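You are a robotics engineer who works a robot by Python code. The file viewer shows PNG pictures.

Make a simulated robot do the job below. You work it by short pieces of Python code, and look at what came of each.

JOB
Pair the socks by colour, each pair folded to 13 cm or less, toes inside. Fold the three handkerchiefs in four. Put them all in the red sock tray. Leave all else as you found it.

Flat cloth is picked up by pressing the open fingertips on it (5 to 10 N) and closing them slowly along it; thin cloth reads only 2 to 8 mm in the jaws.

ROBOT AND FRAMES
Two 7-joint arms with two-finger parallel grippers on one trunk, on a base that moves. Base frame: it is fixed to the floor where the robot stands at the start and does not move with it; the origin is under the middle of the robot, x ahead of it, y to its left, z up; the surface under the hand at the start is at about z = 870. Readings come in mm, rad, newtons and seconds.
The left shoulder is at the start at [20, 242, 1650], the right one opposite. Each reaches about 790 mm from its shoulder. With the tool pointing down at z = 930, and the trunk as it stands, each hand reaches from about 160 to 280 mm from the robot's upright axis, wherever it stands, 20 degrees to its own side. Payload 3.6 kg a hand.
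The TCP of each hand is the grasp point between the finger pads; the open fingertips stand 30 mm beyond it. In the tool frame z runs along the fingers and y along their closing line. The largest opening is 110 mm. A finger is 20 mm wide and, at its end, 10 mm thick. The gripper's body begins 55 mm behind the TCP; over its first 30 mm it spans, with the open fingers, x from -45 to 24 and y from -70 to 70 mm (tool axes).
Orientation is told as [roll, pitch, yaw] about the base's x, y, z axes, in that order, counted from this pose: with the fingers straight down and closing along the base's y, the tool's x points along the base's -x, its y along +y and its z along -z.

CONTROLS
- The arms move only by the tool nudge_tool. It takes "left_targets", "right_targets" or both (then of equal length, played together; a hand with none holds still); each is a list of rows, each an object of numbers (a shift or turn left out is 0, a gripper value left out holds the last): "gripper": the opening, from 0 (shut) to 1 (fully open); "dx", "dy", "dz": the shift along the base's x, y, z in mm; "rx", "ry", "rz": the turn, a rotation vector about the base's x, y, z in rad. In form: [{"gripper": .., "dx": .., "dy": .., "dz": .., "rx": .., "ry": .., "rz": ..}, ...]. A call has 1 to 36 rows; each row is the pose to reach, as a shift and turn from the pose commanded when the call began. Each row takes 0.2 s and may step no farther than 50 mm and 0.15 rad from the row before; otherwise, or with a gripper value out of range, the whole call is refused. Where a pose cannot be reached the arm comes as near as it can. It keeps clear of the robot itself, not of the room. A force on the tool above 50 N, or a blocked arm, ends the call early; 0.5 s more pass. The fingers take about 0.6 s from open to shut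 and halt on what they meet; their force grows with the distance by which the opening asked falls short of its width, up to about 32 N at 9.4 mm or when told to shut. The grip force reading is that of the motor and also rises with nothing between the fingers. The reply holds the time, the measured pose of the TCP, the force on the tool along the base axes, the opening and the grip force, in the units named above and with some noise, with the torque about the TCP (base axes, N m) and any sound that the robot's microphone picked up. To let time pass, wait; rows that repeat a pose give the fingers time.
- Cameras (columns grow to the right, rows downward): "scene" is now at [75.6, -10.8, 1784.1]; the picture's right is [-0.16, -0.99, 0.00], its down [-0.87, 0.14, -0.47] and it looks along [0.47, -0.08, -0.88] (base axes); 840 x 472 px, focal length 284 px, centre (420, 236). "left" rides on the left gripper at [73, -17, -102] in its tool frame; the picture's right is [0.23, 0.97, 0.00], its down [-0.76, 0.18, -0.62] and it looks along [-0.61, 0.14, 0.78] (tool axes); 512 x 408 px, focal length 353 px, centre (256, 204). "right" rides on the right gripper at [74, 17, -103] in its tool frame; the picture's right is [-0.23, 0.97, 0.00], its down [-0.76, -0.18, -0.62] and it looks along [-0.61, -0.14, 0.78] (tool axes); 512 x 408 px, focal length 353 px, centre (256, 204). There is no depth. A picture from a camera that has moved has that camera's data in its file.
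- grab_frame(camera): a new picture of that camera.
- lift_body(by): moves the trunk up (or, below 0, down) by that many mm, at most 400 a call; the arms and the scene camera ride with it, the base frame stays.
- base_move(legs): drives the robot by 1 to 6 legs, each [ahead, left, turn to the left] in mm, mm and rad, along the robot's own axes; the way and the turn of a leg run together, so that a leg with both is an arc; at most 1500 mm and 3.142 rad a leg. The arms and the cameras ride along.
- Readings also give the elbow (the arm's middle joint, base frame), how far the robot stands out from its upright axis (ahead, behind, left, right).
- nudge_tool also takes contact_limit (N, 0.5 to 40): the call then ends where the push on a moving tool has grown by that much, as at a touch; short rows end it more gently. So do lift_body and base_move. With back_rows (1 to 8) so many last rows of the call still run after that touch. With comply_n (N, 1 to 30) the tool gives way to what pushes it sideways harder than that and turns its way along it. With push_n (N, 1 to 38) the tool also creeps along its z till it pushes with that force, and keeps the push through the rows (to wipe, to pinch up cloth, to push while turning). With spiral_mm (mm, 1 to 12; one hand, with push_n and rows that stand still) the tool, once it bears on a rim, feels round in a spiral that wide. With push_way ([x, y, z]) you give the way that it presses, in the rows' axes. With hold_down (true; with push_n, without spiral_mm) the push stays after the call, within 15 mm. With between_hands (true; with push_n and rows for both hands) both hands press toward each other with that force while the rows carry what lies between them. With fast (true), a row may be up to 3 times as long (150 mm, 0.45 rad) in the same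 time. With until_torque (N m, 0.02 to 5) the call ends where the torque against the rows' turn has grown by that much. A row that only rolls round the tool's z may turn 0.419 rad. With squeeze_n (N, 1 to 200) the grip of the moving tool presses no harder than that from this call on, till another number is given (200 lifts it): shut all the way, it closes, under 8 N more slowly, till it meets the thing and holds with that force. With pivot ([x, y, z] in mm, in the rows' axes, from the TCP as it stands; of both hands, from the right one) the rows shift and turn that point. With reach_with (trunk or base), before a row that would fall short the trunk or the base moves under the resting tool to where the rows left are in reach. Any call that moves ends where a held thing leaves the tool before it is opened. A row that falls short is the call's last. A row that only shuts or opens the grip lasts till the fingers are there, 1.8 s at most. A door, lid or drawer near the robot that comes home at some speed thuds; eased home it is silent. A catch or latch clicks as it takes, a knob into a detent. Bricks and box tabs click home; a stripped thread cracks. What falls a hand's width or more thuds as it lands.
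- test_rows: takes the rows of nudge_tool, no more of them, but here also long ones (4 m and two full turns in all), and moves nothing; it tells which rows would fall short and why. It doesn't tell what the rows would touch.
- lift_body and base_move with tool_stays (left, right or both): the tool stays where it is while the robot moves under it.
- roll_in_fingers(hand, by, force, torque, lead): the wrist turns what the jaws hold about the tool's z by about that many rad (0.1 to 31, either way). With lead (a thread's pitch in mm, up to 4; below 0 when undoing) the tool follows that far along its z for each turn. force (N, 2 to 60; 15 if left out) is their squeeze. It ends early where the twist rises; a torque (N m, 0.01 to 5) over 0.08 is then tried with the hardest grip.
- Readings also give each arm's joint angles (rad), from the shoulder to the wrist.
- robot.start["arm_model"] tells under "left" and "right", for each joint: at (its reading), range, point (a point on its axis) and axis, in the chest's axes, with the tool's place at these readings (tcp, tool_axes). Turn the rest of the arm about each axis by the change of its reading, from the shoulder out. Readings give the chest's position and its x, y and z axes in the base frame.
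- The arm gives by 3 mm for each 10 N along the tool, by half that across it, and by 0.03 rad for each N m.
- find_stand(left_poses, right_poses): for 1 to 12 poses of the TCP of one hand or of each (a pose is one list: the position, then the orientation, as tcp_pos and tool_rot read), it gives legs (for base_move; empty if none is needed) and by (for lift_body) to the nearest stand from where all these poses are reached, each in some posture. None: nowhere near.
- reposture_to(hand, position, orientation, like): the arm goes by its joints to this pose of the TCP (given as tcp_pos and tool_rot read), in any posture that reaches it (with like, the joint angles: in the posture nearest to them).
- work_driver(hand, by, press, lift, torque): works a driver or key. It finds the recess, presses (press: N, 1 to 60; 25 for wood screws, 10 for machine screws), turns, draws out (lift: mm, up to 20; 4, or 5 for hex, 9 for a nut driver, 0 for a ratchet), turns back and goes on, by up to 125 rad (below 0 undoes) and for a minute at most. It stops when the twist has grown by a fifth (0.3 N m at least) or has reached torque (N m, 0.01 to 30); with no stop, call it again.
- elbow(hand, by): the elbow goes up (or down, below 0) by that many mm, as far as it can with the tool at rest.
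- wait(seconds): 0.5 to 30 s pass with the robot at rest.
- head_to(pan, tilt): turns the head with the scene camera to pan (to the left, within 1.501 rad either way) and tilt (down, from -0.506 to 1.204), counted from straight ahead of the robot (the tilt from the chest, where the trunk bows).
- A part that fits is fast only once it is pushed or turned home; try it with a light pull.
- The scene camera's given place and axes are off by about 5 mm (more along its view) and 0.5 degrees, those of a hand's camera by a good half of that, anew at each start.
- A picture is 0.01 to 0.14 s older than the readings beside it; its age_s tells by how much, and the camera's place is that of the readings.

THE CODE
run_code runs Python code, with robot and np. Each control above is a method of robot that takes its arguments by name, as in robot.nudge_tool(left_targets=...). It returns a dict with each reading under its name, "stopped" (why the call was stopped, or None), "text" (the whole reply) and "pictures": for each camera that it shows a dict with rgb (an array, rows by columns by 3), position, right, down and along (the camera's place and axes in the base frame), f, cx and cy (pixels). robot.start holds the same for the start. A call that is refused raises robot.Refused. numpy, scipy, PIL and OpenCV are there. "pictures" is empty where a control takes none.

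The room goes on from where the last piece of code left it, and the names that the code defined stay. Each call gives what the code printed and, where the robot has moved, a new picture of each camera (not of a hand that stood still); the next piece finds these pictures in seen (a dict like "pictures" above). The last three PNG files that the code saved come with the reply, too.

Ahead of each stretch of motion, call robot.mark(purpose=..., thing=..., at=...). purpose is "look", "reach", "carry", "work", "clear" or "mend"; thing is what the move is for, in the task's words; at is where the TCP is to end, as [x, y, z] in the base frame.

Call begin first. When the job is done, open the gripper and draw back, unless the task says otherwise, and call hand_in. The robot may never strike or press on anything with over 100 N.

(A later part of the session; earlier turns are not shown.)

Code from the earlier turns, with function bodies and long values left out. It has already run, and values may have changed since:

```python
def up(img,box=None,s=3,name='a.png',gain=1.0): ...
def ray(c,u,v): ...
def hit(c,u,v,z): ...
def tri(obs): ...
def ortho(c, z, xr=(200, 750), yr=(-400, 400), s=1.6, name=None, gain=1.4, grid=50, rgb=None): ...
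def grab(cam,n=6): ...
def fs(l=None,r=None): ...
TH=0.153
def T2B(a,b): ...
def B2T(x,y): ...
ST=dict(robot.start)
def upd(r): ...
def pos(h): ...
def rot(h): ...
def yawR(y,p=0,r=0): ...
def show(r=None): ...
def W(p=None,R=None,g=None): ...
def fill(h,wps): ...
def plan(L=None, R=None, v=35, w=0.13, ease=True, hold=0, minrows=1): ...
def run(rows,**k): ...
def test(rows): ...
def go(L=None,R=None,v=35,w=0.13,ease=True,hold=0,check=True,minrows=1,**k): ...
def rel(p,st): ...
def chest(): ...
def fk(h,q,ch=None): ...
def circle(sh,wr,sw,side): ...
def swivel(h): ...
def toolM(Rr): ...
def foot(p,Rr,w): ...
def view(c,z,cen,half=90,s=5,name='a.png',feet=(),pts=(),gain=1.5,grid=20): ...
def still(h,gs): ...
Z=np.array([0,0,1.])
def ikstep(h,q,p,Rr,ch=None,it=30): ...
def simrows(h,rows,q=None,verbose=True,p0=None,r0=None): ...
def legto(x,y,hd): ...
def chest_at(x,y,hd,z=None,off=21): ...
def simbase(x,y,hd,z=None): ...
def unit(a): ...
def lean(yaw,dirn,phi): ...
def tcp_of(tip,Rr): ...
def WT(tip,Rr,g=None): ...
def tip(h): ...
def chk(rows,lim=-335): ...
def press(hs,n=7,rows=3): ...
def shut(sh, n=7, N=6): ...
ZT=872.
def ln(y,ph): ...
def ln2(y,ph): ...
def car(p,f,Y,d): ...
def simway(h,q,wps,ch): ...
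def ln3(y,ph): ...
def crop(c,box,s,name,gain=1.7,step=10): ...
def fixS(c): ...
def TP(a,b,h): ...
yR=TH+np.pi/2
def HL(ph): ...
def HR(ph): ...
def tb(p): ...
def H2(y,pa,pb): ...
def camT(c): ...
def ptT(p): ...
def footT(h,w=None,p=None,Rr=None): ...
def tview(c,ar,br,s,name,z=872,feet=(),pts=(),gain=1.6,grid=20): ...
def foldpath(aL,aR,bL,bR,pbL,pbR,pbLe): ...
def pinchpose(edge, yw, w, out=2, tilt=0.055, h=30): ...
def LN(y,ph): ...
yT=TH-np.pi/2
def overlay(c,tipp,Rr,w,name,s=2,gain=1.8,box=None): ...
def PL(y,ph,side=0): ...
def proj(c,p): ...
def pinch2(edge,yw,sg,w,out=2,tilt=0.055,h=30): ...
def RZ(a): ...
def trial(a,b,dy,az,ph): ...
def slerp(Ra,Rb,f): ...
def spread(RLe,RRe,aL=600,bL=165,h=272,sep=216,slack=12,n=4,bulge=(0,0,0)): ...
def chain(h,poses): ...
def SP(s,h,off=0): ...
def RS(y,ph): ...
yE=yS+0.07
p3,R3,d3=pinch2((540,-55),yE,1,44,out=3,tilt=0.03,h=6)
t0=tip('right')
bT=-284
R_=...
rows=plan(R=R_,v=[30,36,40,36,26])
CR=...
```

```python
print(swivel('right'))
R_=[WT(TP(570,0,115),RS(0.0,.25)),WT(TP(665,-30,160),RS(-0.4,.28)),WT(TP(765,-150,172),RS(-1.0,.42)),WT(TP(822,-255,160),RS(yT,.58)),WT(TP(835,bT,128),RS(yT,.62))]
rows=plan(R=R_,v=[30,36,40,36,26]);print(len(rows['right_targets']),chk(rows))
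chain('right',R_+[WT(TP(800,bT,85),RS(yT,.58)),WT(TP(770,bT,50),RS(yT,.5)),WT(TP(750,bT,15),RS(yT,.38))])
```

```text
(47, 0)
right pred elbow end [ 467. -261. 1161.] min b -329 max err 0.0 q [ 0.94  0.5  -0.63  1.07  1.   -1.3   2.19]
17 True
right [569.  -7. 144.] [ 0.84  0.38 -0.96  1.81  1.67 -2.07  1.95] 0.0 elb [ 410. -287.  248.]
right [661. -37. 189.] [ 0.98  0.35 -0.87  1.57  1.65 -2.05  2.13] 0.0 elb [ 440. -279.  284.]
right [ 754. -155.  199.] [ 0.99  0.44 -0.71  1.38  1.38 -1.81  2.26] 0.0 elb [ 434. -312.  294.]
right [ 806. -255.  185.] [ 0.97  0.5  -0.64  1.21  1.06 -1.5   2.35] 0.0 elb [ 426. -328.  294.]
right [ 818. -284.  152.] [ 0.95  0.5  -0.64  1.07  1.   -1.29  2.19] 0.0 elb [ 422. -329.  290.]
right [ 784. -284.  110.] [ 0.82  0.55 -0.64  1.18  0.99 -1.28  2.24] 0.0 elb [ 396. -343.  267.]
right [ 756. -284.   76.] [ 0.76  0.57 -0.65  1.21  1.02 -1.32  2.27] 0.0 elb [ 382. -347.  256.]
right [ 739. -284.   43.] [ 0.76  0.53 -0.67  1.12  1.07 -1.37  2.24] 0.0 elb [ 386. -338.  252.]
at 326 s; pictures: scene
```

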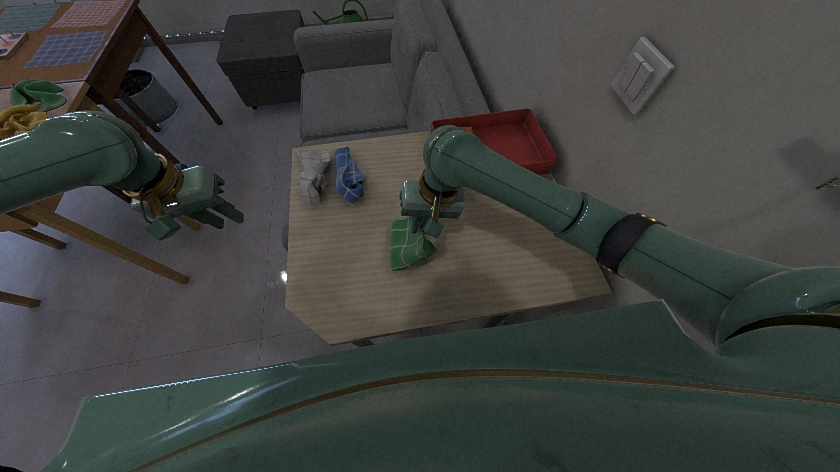

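```python
robot.mark(purpose='carry',thing='green handkerchief',at=[float(x) for x in tcp_of(TP(750,bT,18),LN(yT,-0.4))])
r=upd(robot.elbow(hand='right',by=-40));print(swivel('right'),tb(np.array(ST['right_elbow'])))
rows=plan(R=R_,v=[30,36,40,36,26])
chain('right',R_+[WT(TP(800,bT,85),RS(yT,.58)),WT(TP(770,bT,50),RS(yT,.5)),WT(TP(750,bT,15),RS(yT,.38))])
if chk(rows):
    r=run(rows);show()
    S=fixS(grab('scene',4));CR=grab('right',2)
    crop(S,(440,70,580,200),7,'a.png',1.8)
    up(CR['rgb'],None,2,'b.png',1.7)
```

```text
(30, 2) [ 343. -249.  182.]
right [569.  -7. 144.] [ 0.67  0.23 -0.72  1.81  1.65 -2.36  1.98] 0.0 elb [ 382. -247.  209.]
right [661. -37. 189.] [ 0.84  0.19 -0.61  1.57  1.58 -2.31  2.14] 0.0 elb [ 424. -238.  247.]
right [ 754. -155.  199.] [ 0.88  0.28 -0.42  1.37  1.23 -1.99  2.19] 0.0 elb [ 428. -270.  263.]
right [ 806. -255.  185.] [ 0.88  0.36 -0.36  1.2   0.91 -1.61  2.23] 0.0 elb [ 424. -293.  269.]
right [ 818. -284.  152.] [ 0.88  0.38 -0.37  1.07  0.86 -1.39  2.08] 0.0 elb [ 421. -301.  269.]
right [ 784. -284.  110.] [ 0.74  0.41 -0.36  1.18  0.86 -1.39  2.12] 0.0 elb [ 392. -310.  242.]
right [ 756. -284.   76.] [ 0.67  0.42 -0.36  1.21  0.88 -1.43  2.15] 0.0 elb [ 377. -313.  230.]
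right [ 739. -284.   43.] [ 0.68  0.4  -0.38  1.11  0.92 -1.48  2.14] 0.0 elb [ 380. -306.  229.]
right pred elbow end [ 462. -232. 1140.] min b -300 max err 0.0 q [ 0.87  0.38 -0.36  1.07  0.86 -1.39  2.08]
t=331.0 stopped=None
left p=[520.8, 438.7, 1021.0] r=[-0.159, -0.091, 0.218] F=[-0.3, 0.2, 0.5] w=29.9 g=0.1 elb=[255.8, 605.9, 1283.0]
right p=[851.2, -156.8, 1024.1] r=[0.613, -0.007, -1.419] F=[-1.0, 0.0, -0.4] w=6.7 g=18.5 elb=[461.8, -234.0, 1142.0]
base [142.9, 71.0, 0.144] out [700.0, 300.0, 580.0, 420.0] chest [160.4, 73.4, 1321.6]
at 331 s; pictures: scene, right, a.png, b.png
```

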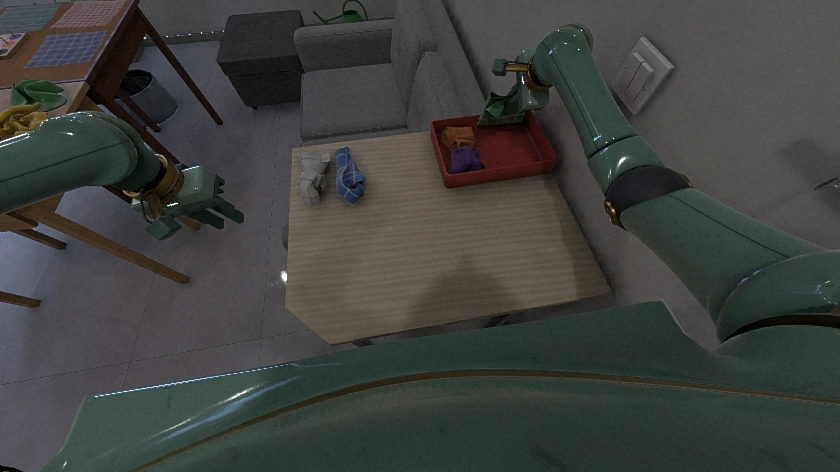

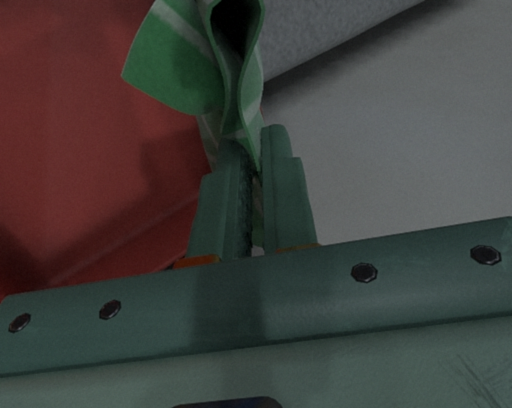

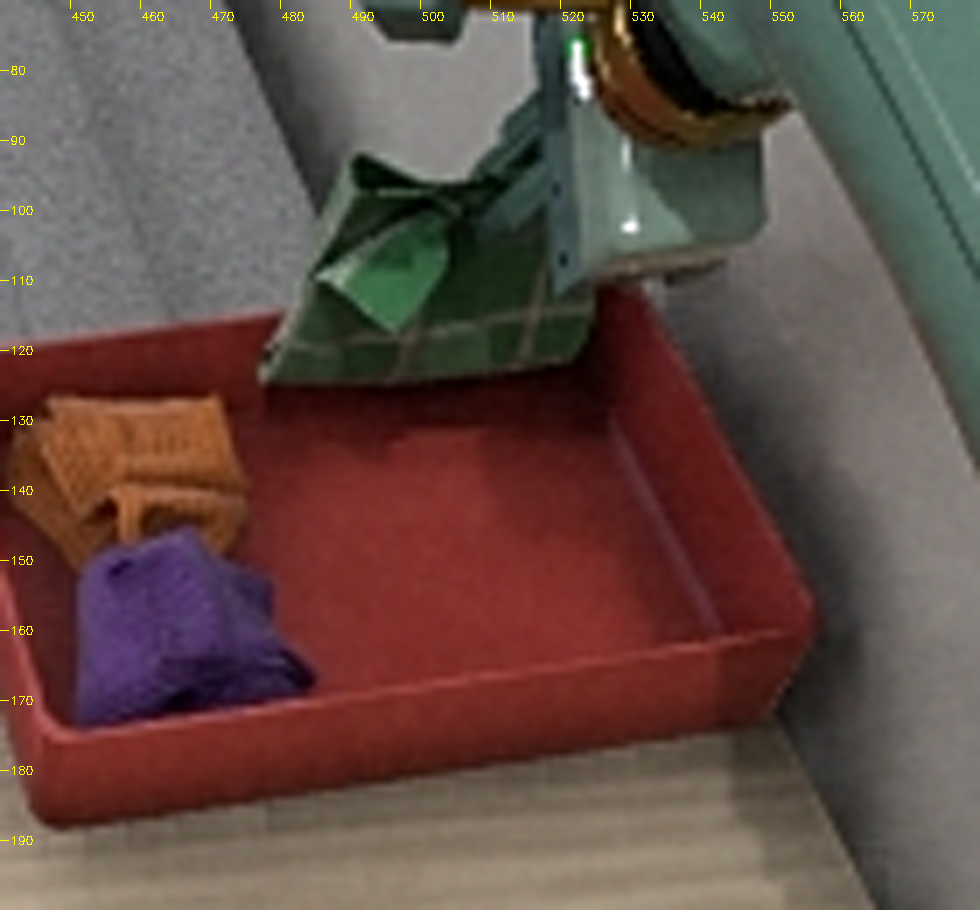

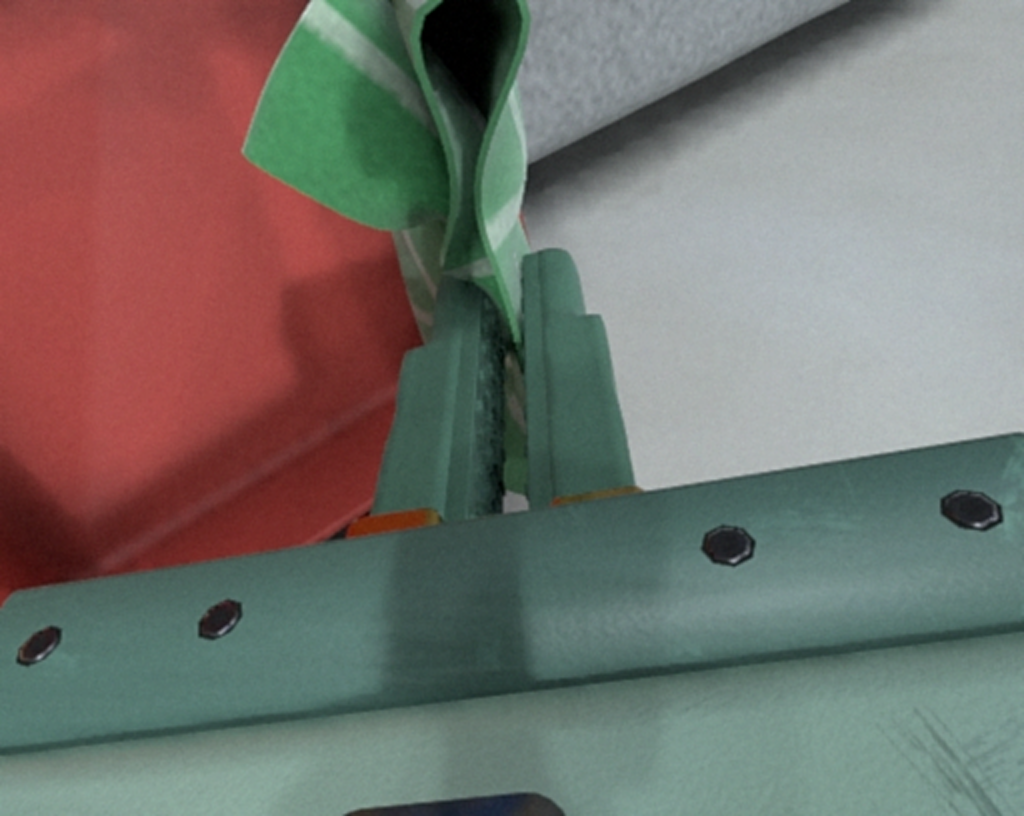

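```python
p,e=tri([(S,496,117),(CR,123,76)]);print('flap',tb(p),e)
print([tb(hit(S,477.5,124,ZT+h)) for h in (25,35,45)],[tb(hit(S,522,121,ZT+h)) for h in (25,35,45)])
bT=-288
R_=[WT(TP(818,bT,104),RS(yT,.6)),WT(TP(796,bT,84),RS(yT,.54)),WT(TP(775,bT,60),RS(yT,.44)),WT(TP(762,bT,34),RS(yT,.32)),WT(TP(760,bT,13),RS(yT,.24))]
rows=plan(R=R_,v=[20,22,22,18,14]);print(len(rows['right_targets']))
if chk(rows):
    robot.mark(purpose='carry',thing='green handkerchief',at=[float(x) for x in R_[-1][0]])
    r=run(rows);show()
    S=fixS(grab('scene',4));CR=grab('right',2)
    crop(S,(440,70,580,200),7,'a.png',1.8)
    up(CR['rgb'],None,2,'b.png',1.7)
```

```text
flap [ 801. -244.  104.] [np.float64(0.7), np.float64(0.7)]
[array([ 873., -231.,   25.]), array([ 862., -227.,   35.]), array([ 850., -222.,   45.])] [array([ 863., -360.,   25.]), array([ 852., -353.,   35.]), array([ 841., -346.,   45.])]
8
right pred elbow end [ 459. -219. 1132.] min b -311 max err 0.0 q [ 0.85  0.33 -0.4   0.83  0.96 -1.55  2.07]
t=333.1 stopped=None
left p=[520.2, 439.0, 1021.1] r=[-0.16, -0.093, 0.218] F=[-0.1, 0.1, 0.5] w=29.9 g=0.0 elb=[255.8, 605.9, 1283.0]
right p=[788.3, -167.9, 916.7] r=[0.248, 0.003, -1.422] F=[-1.0, 0.1, 4.3] w=6.7 g=18.7 elb=[457.0, -218.0, 1129.9]
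base [142.9, 71.0, 0.144] out [650.0, 300.0, 580.0, 400.0] chest [159.8, 73.9, 1321.9]
at 333 s; pictures: scene, right, a.png, b.png
```

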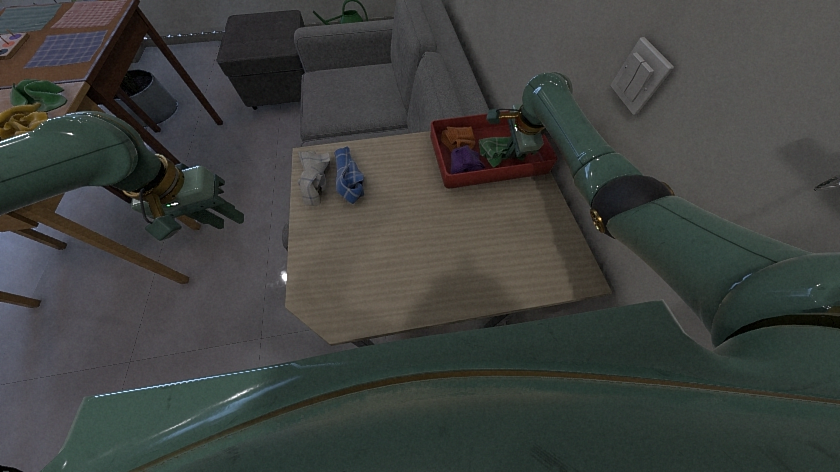

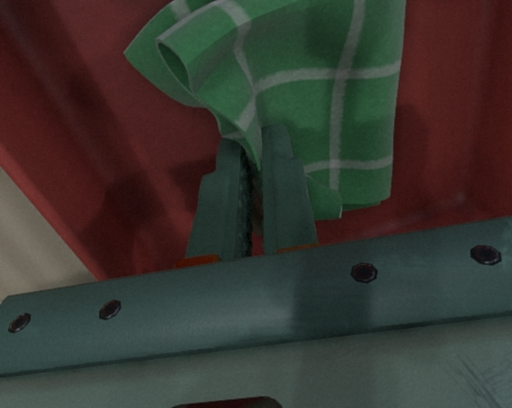

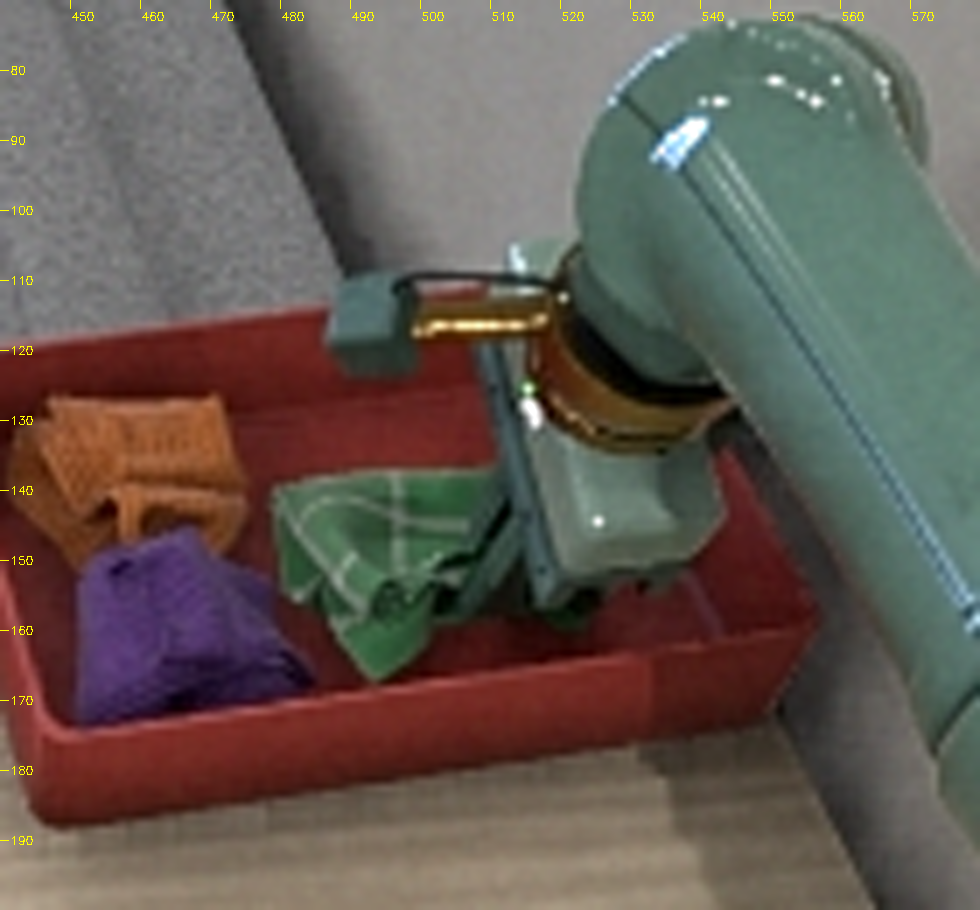

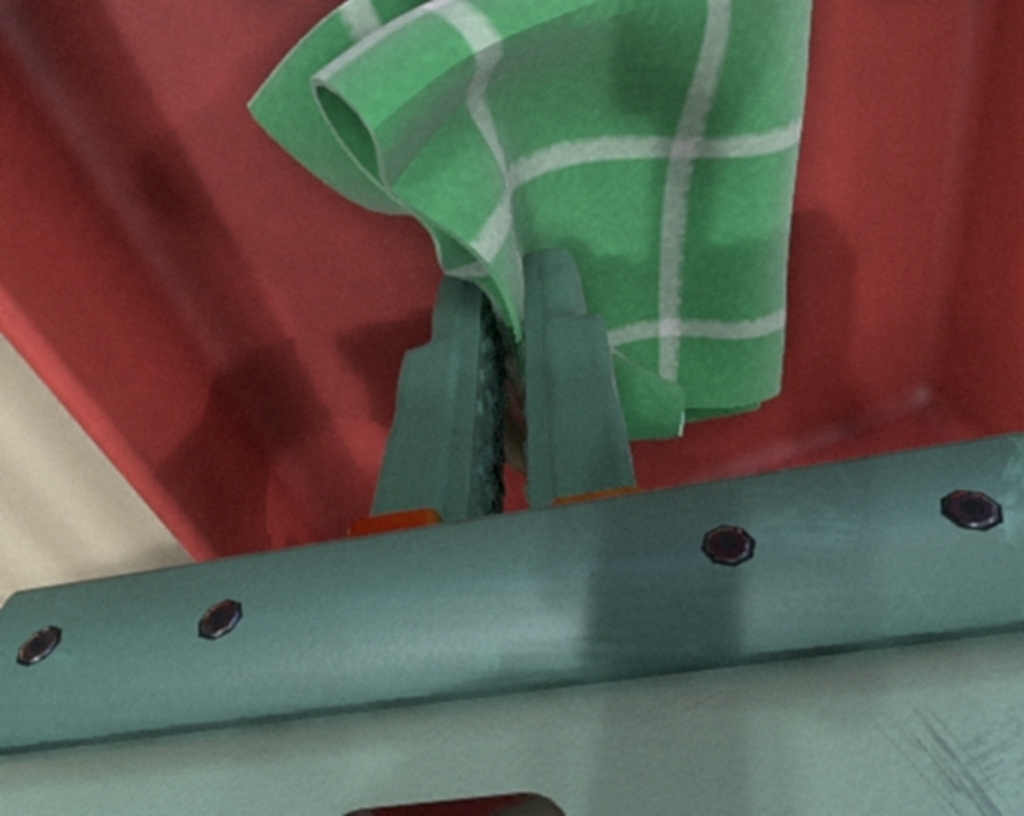

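```python
R_=[WT(TP(755,bT,17),RS(yT,.24),16),WT(TP(740,bT,16),RS(yT,.22),26),WT(TP(737,bT,22),RS(yT,.2),26),WT(TP(733,bT+3,70),RS(yT,.22),28),WT(TP(715,-240,135),RS(yT+0.25,.25),30)]
rows=plan(R=R_,v=[5,8,8,28,40],ease=False);print(len(rows['right_targets']))
if chk(rows):
    robot.mark(purpose='clear',thing='green handkerchief',at=[float(x) for x in R_[-1][0]])
    r=run(rows);show()
    S=fixS(grab('scene',8));CR=grab('right',4)
    crop(S,(440,90,580,200),7,'a.png',1.8)
    up(CR['rgb'],None,2,'b.png',1.7)
    tview(CR,(680,890),(-400,-190),4.5,'c.png',z=882)
```

```text
8
right pred elbow end [ 438. -238. 1115.] min b -303 max err 0.0 q [ 0.75  0.38 -0.29  1.44  1.33 -2.23  2.35]
t=335.4 stopped=None
left p=[520.9, 438.5, 1021.0] r=[-0.159, -0.091, 0.218] F=[0.1, 0.1, 0.5] w=29.9 g=0.1 elb=[255.8, 605.9, 1283.0]
right p=[736.5, -133.4, 1033.6] r=[0.244, -0.004, -1.166] F=[-0.7, -0.4, -0.1] w=30.8 g=0.1 elb=[439.0, -245.1, 1116.8]
base [142.9, 70.9, 0.144] out [600.0, 300.0, 580.0, 430.0] chest [160.7, 73.4, 1321.3]
at 335 s; pictures: scene, right, a.png, b.png, c.png
```

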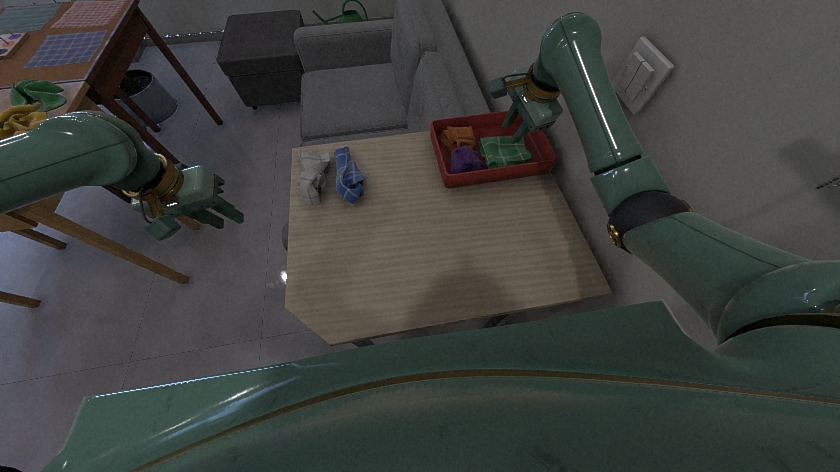

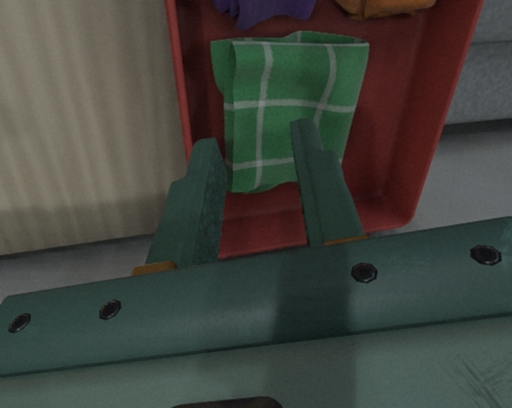

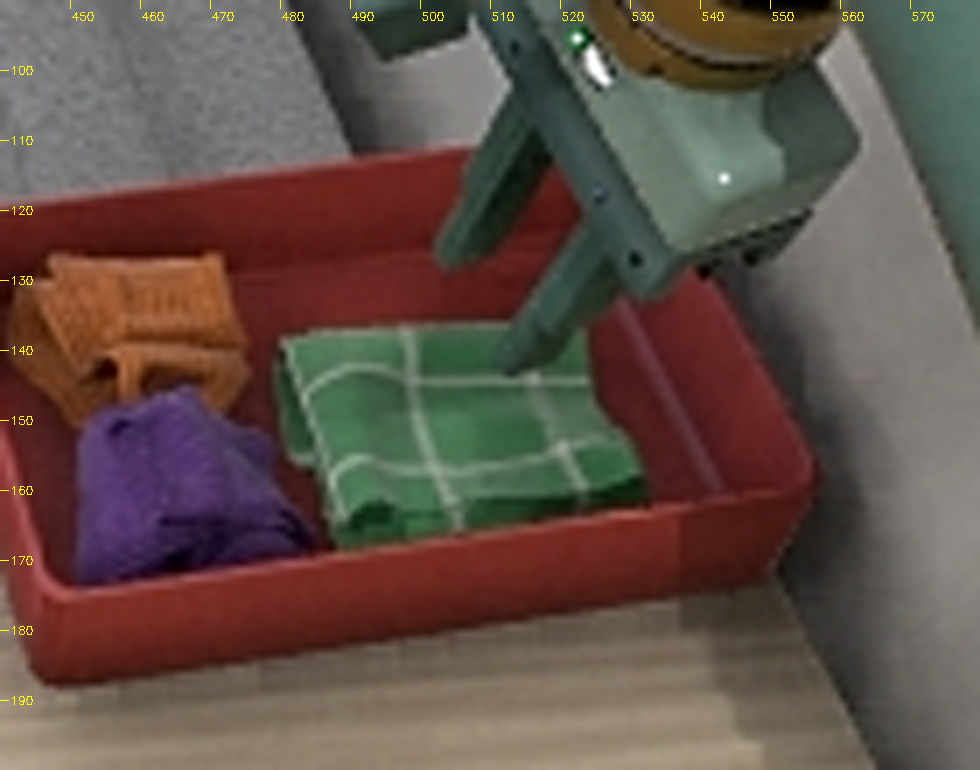

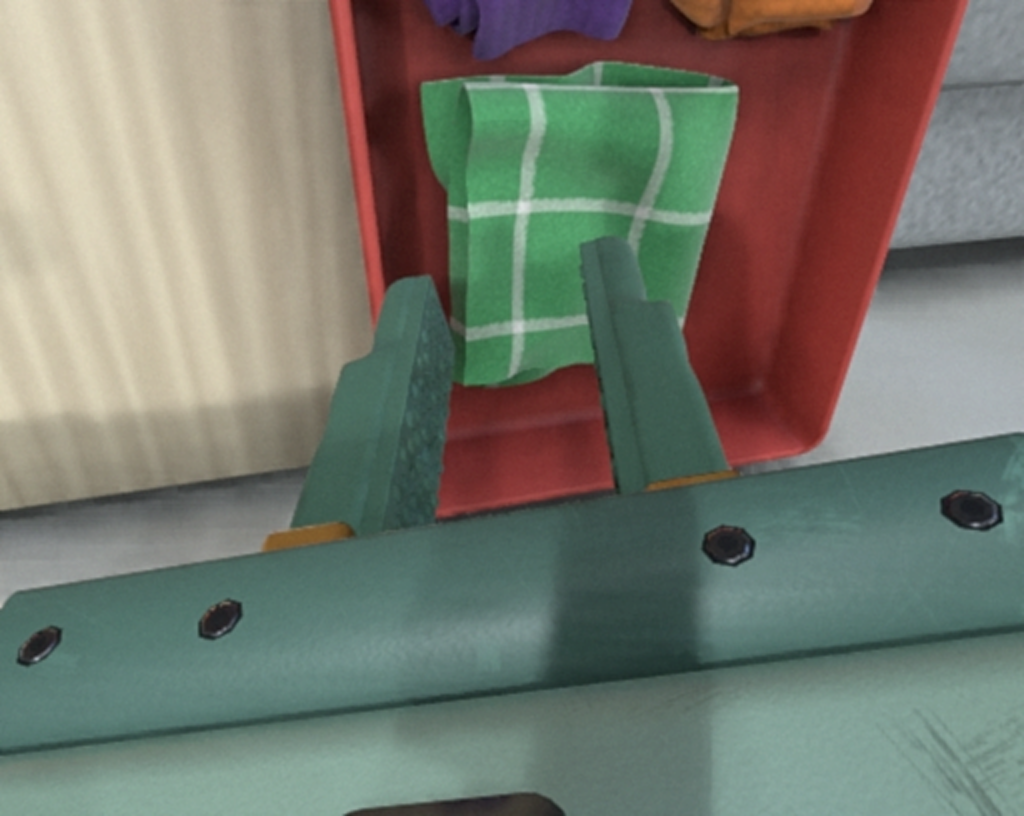

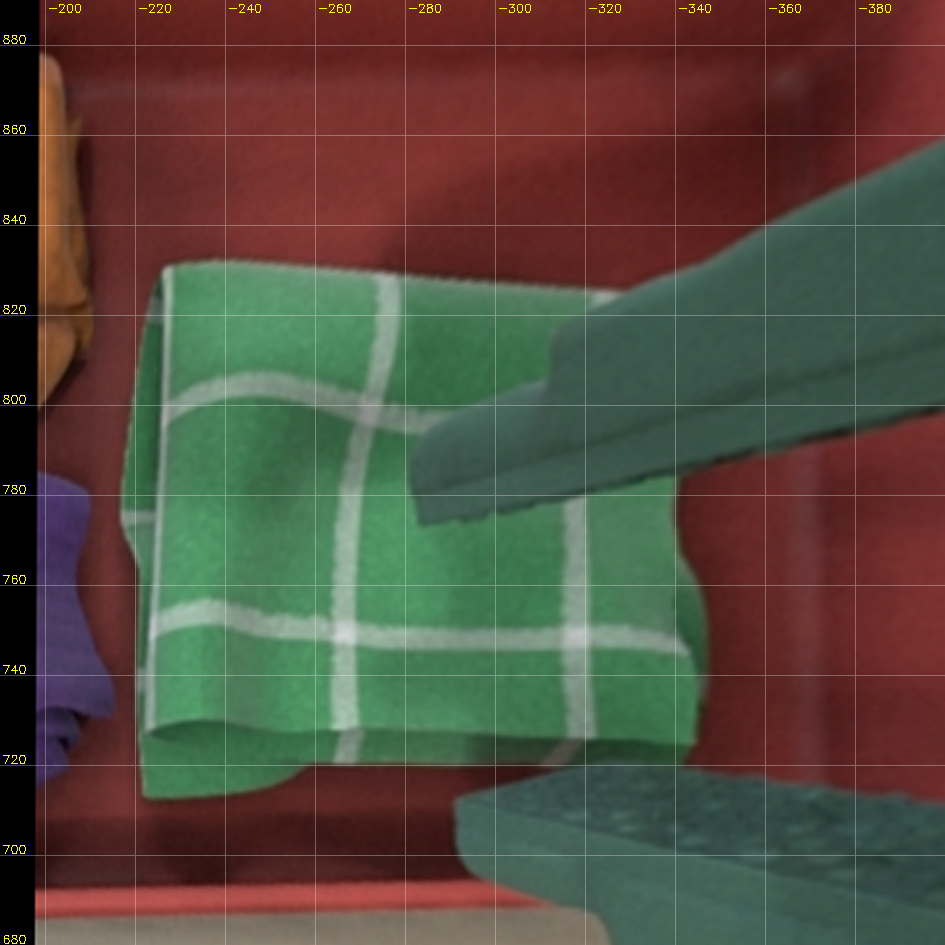

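```python
for k,a,b in [('x1',(503,157.3),(262,103.5)),('x2',(520.5,154),(258.5,163)),('x3',(498.5,144),(321,107)),('edge',(505.7,161.5),(234,105.5))]:
    p,e=tri([(S,a[0]-.5,a[1]-.5),(CR,b[0]-.5,b[1]-.5)]);print(k,tb(p),e)
S=fixS(grab('scene',14));CL=grab('left',6)
crop(S,(292,140,372,212),14,'a.png',1.8,step=5)
crop(CL,(0,50,180,270),5,'b.png',1.7,step=10)
tview(S,(650,900),(70,300),4.4,'c.png',z=880,gain=1.7)
```

```text
x1 [ 747. -265.   18.] [np.float64(1.8), np.float64(1.8)]
x2 [ 744. -311.   25.] [np.float64(1.7), np.float64(1.7)]
x3 [ 793. -268.   21.] [np.float64(0.0), np.float64(0.0)]
edge [ 724. -263.   26.] [np.float64(2.2), np.float64(2.2)]
at 335 s; pictures: a.png, b.png, c.png
```

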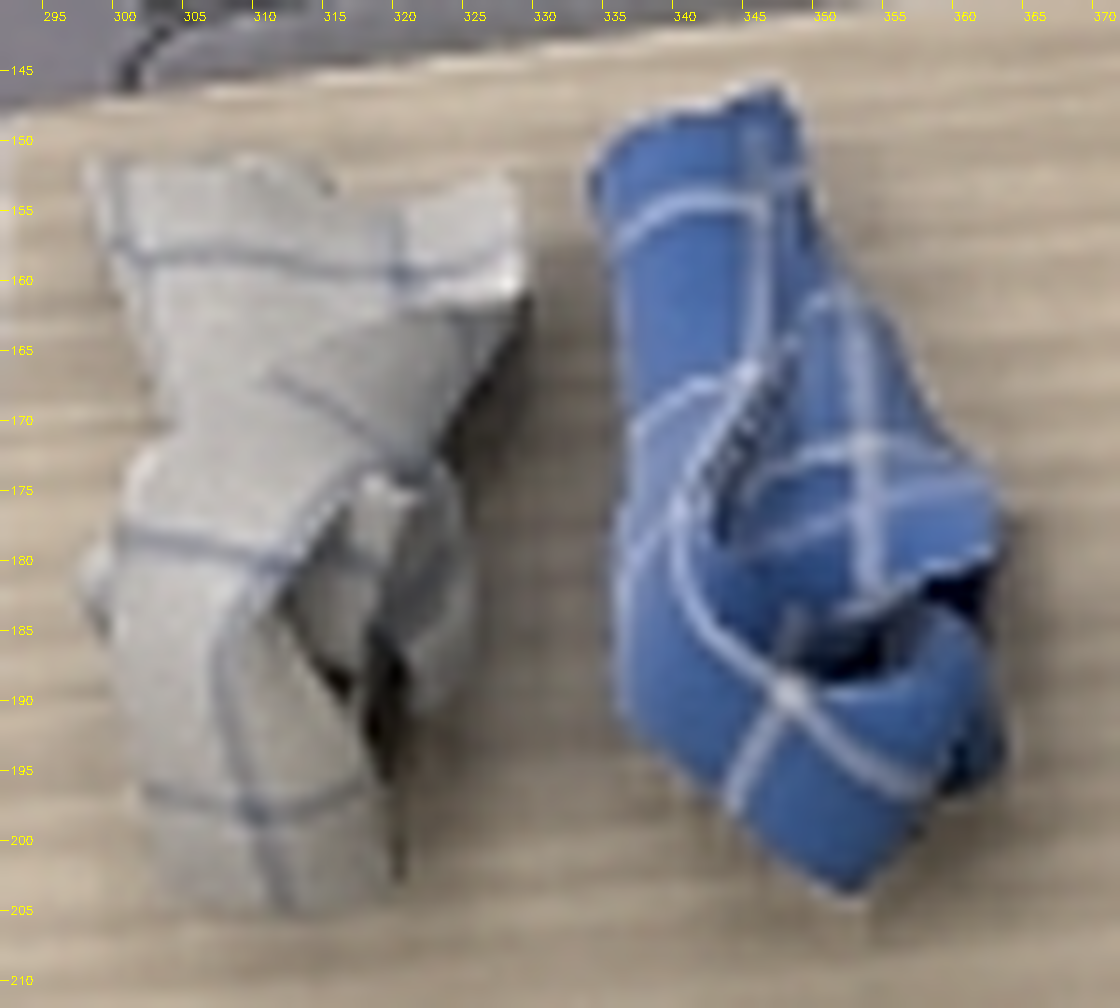

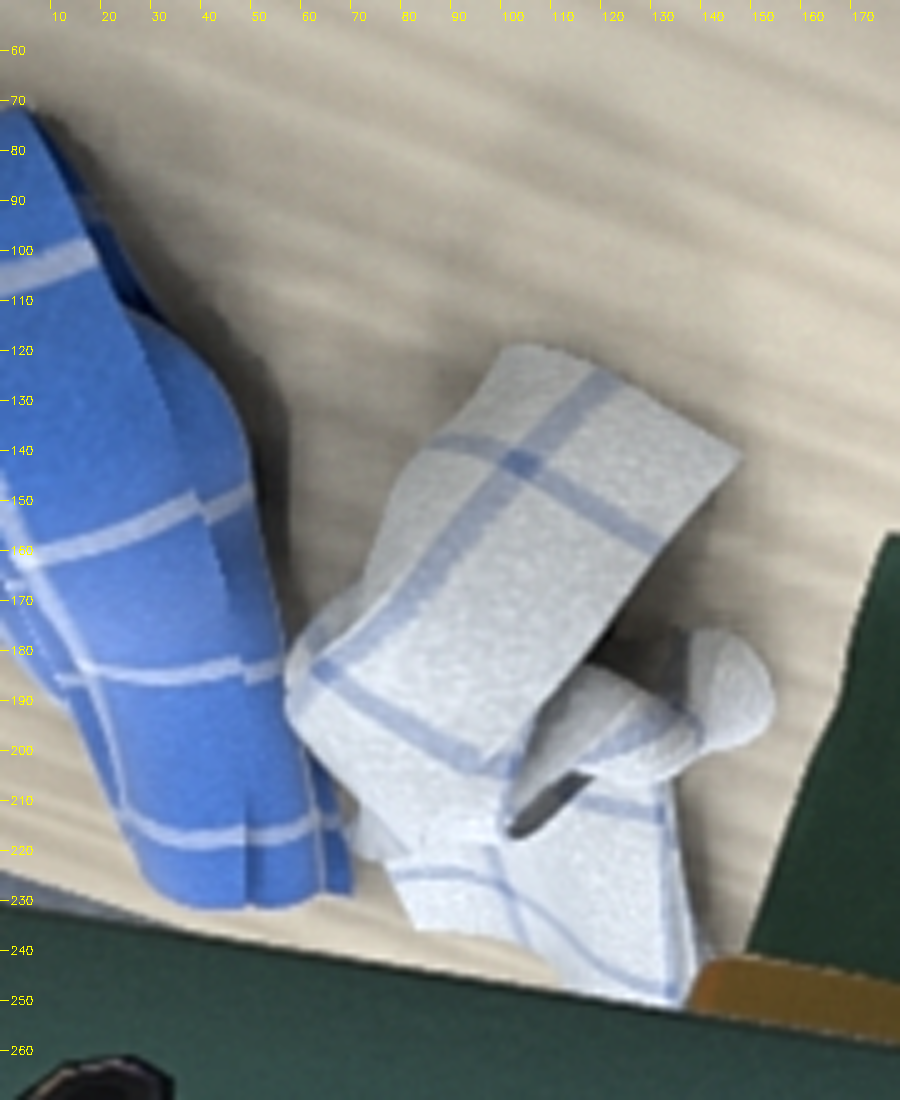

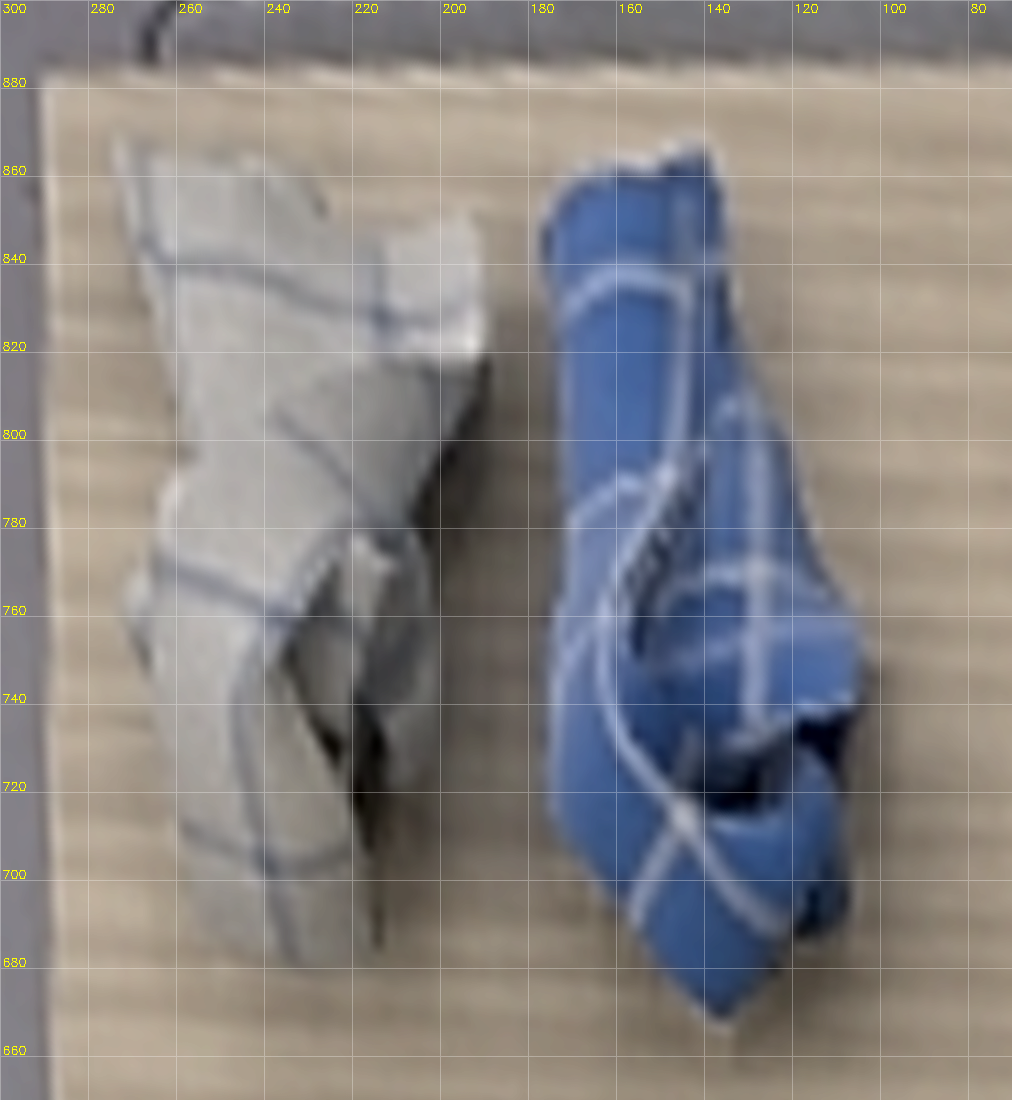

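```python
yB=TH-0.785
L_=[WT(TP(625,250,105),H2(-0.2,0.05,-0.08),32),WT(TP(660,175,85),yawR(-0.5),34),WT(TP(682,146,72),yawR(yB),34)]
R_=[WT(TP(700,-175,135),H2(-0.1,0.25,0),30),WT(TP(675,-115,125),H2(1.0,0.3,0),32),WT(TP(660,-50,110),H2(yR+0.3,0.4,0.1),34)]
rows=plan(L=L_,R=R_,v=45,w=0.26);print(len(rows['left_targets']))
rows_t=plan(L=L_,R=R_,v=40,w=0.14)
if chk(rows_t):
    robot.mark(purpose='reach',thing='blue handkerchief',at=[float(x) for x in L_[-1][0]])
    r=run(rows,fast=True);show()
    S=fixS(grab('scene',4));CL=grab('left',4);CR=grab('right',4)
    up(CL['rgb'],None,2,'a.png',1.5);up(CR['rgb'],None,2,'b.png',1.6)
```

```text
14
right hand would fall short: row 24 (row 24: the arm would meet the robot's body; short by 2.0 mm and 2.566 rad; another posture of the arm reaches the last pose; with reach_with the robot looks for a place from which the rows are in reach)
at 335 s; pictures: scene
```

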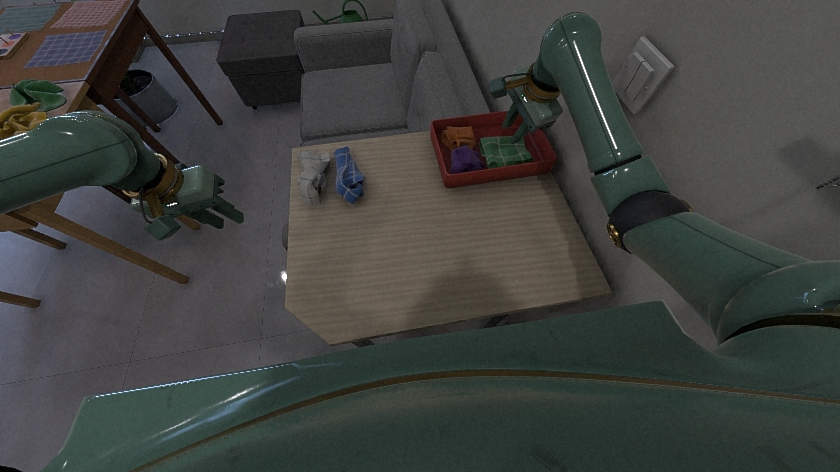

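```python
R_=[WT(TP(700,-175,135),H2(-0.2,0.25,0),30),WT(TP(675,-115,125),H2(0.8,0.3,0),32),WT(TP(660,-50,110),H2(yR+0.05,0.4,0.1),34)]
rows=plan(L=L_,R=R_,v=45,w=0.26);print(len(rows['left_targets']))
rows_t=plan(L=L_,R=R_,v=40,w=0.14)
if chk(rows_t):
    robot.mark(purpose='reach',thing='blue handkerchief',at=[float(x) for x in L_[-1][0]])
    r=run(rows,fast=True);show()
    S=fixS(grab('scene',4));CL=grab('left',4);CR=grab('right',4)
    up(CL['rgb'],None,2,'a.png',1.5);up(CR['rgb'],None,2,'b.png',1.6)
```

```text
13
right pred elbow end [ 440. -225. 1110.] min b -308 max err 0.0 q [ 0.78  0.38 -0.91  1.76  1.18 -1.93 -0.05]
t=338.5 stopped=None
left p=[651.4, 248.2, 973.5] r=[0.0, 0.003, -0.632] F=[-0.2, 0.1, 0.5] w=32.9 g=0.2 elb=[428.9, 416.8, 1239.9]
right p=[648.2, 47.4, 1009.9] r=[-0.403, -0.077, 1.767] F=[-0.9, -0.1, -0.2] w=33.8 g=0.1 elb=[440.0, -225.0, 1112.1]
base [142.9, 71.0, 0.144] out [590.0, 300.0, 370.0, 410.0] chest [160.2, 73.6, 1321.9]
at 338 s; pictures: scene, right, left, a.png, b.png
```

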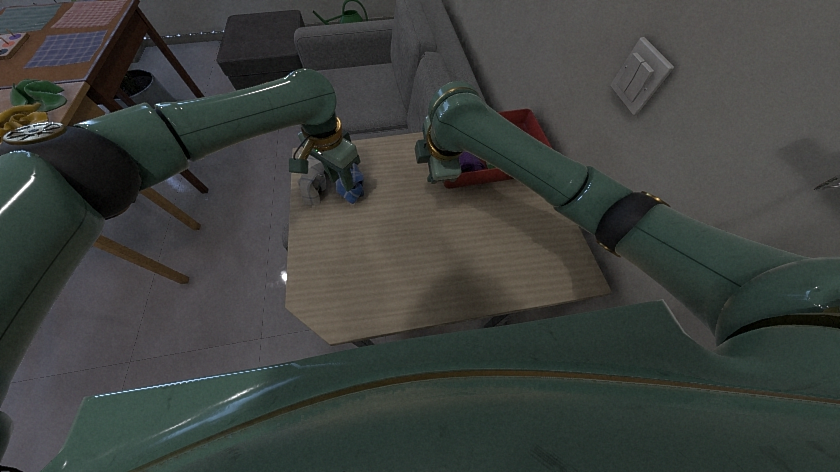

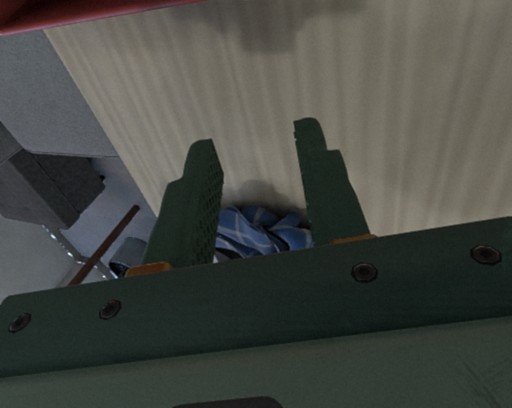

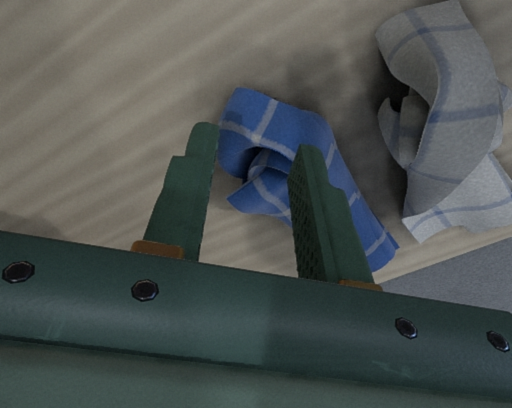

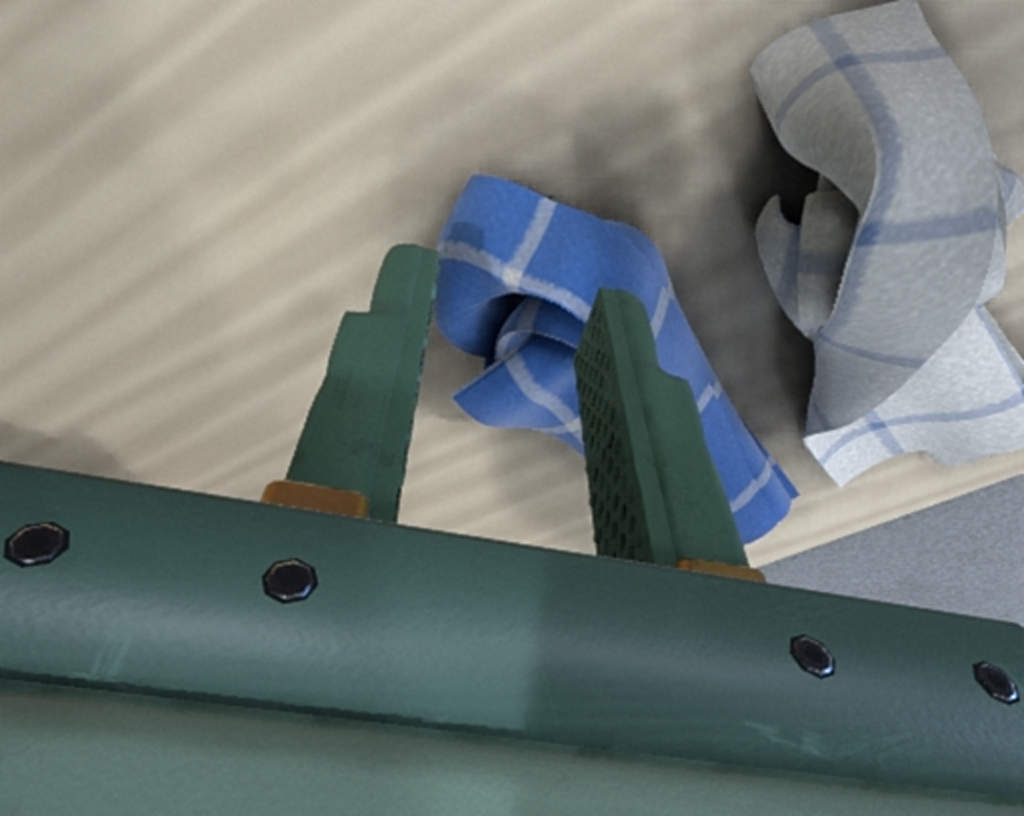

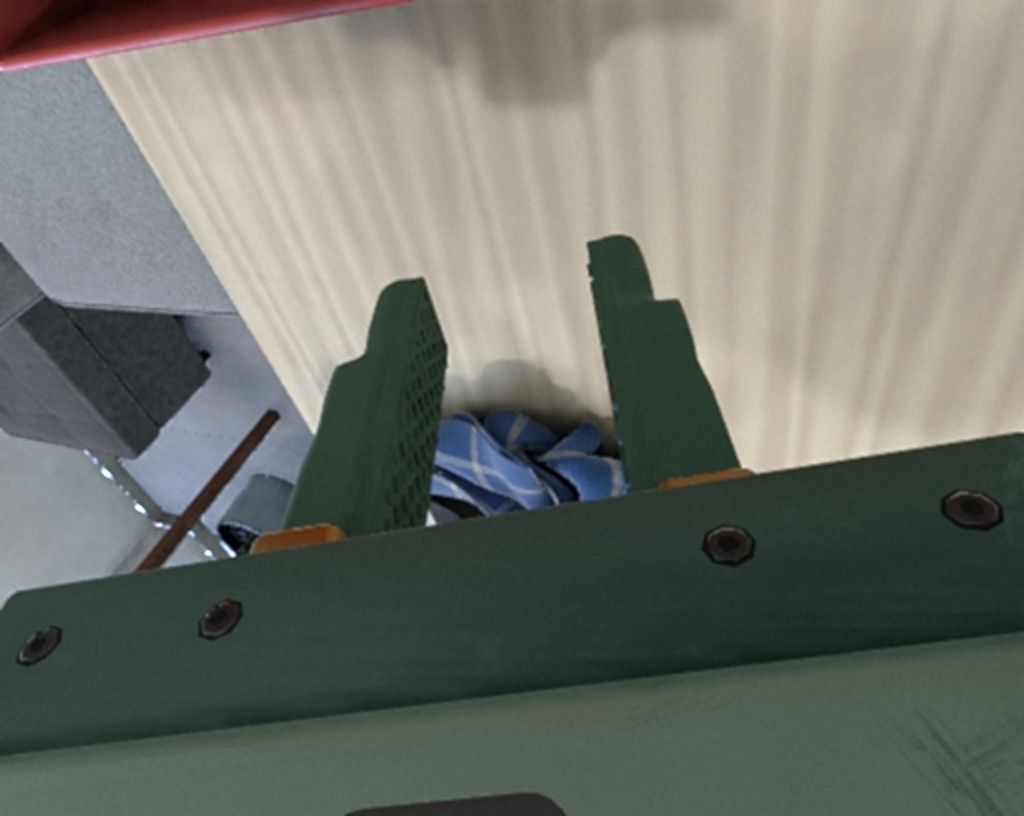

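```python
obs={'corner':((352.5,204),(238,87.5)),'cross':((348.3,189.4),(256.5,138)),'side24':((344.3,198),(273,100)),'near24':((358.5,196.5),(221,124)),'rcorner':((363.3,179),(227,199.5)),'rstripe':((354.3,183),(254,181))}
for k,o in obs.items():
    p,e=tri([(S,o[0][0]-.5,o[0][1]-.5),(CL,o[1][0]-.25,o[1][1]-.25)]);print(k,tb(p),e)
crop(CL,(205,70,345,230),6.5,'a.png',1.8,step=10)
crop(CR,(205,190,325,270),8,'b.png',2.0,step=10)
```

```text
corner [674. 139.   3.] [np.float64(0.1), np.float64(0.1)]
cross [691. 141.  39.] [np.float64(0.5), np.float64(0.5)]
side24 [685. 155.  17.] [np.float64(0.5), np.float64(0.5)]
near24 [683. 122.  16.] [np.float64(0.9), np.float64(0.9)]
rcorner [718. 103.  37.] [np.float64(1.1), np.float64(1.1)]
rstripe [713. 125.  36.] [np.float64(1.4), np.float64(1.4)]
at 338 s; pictures: a.png, b.png
```

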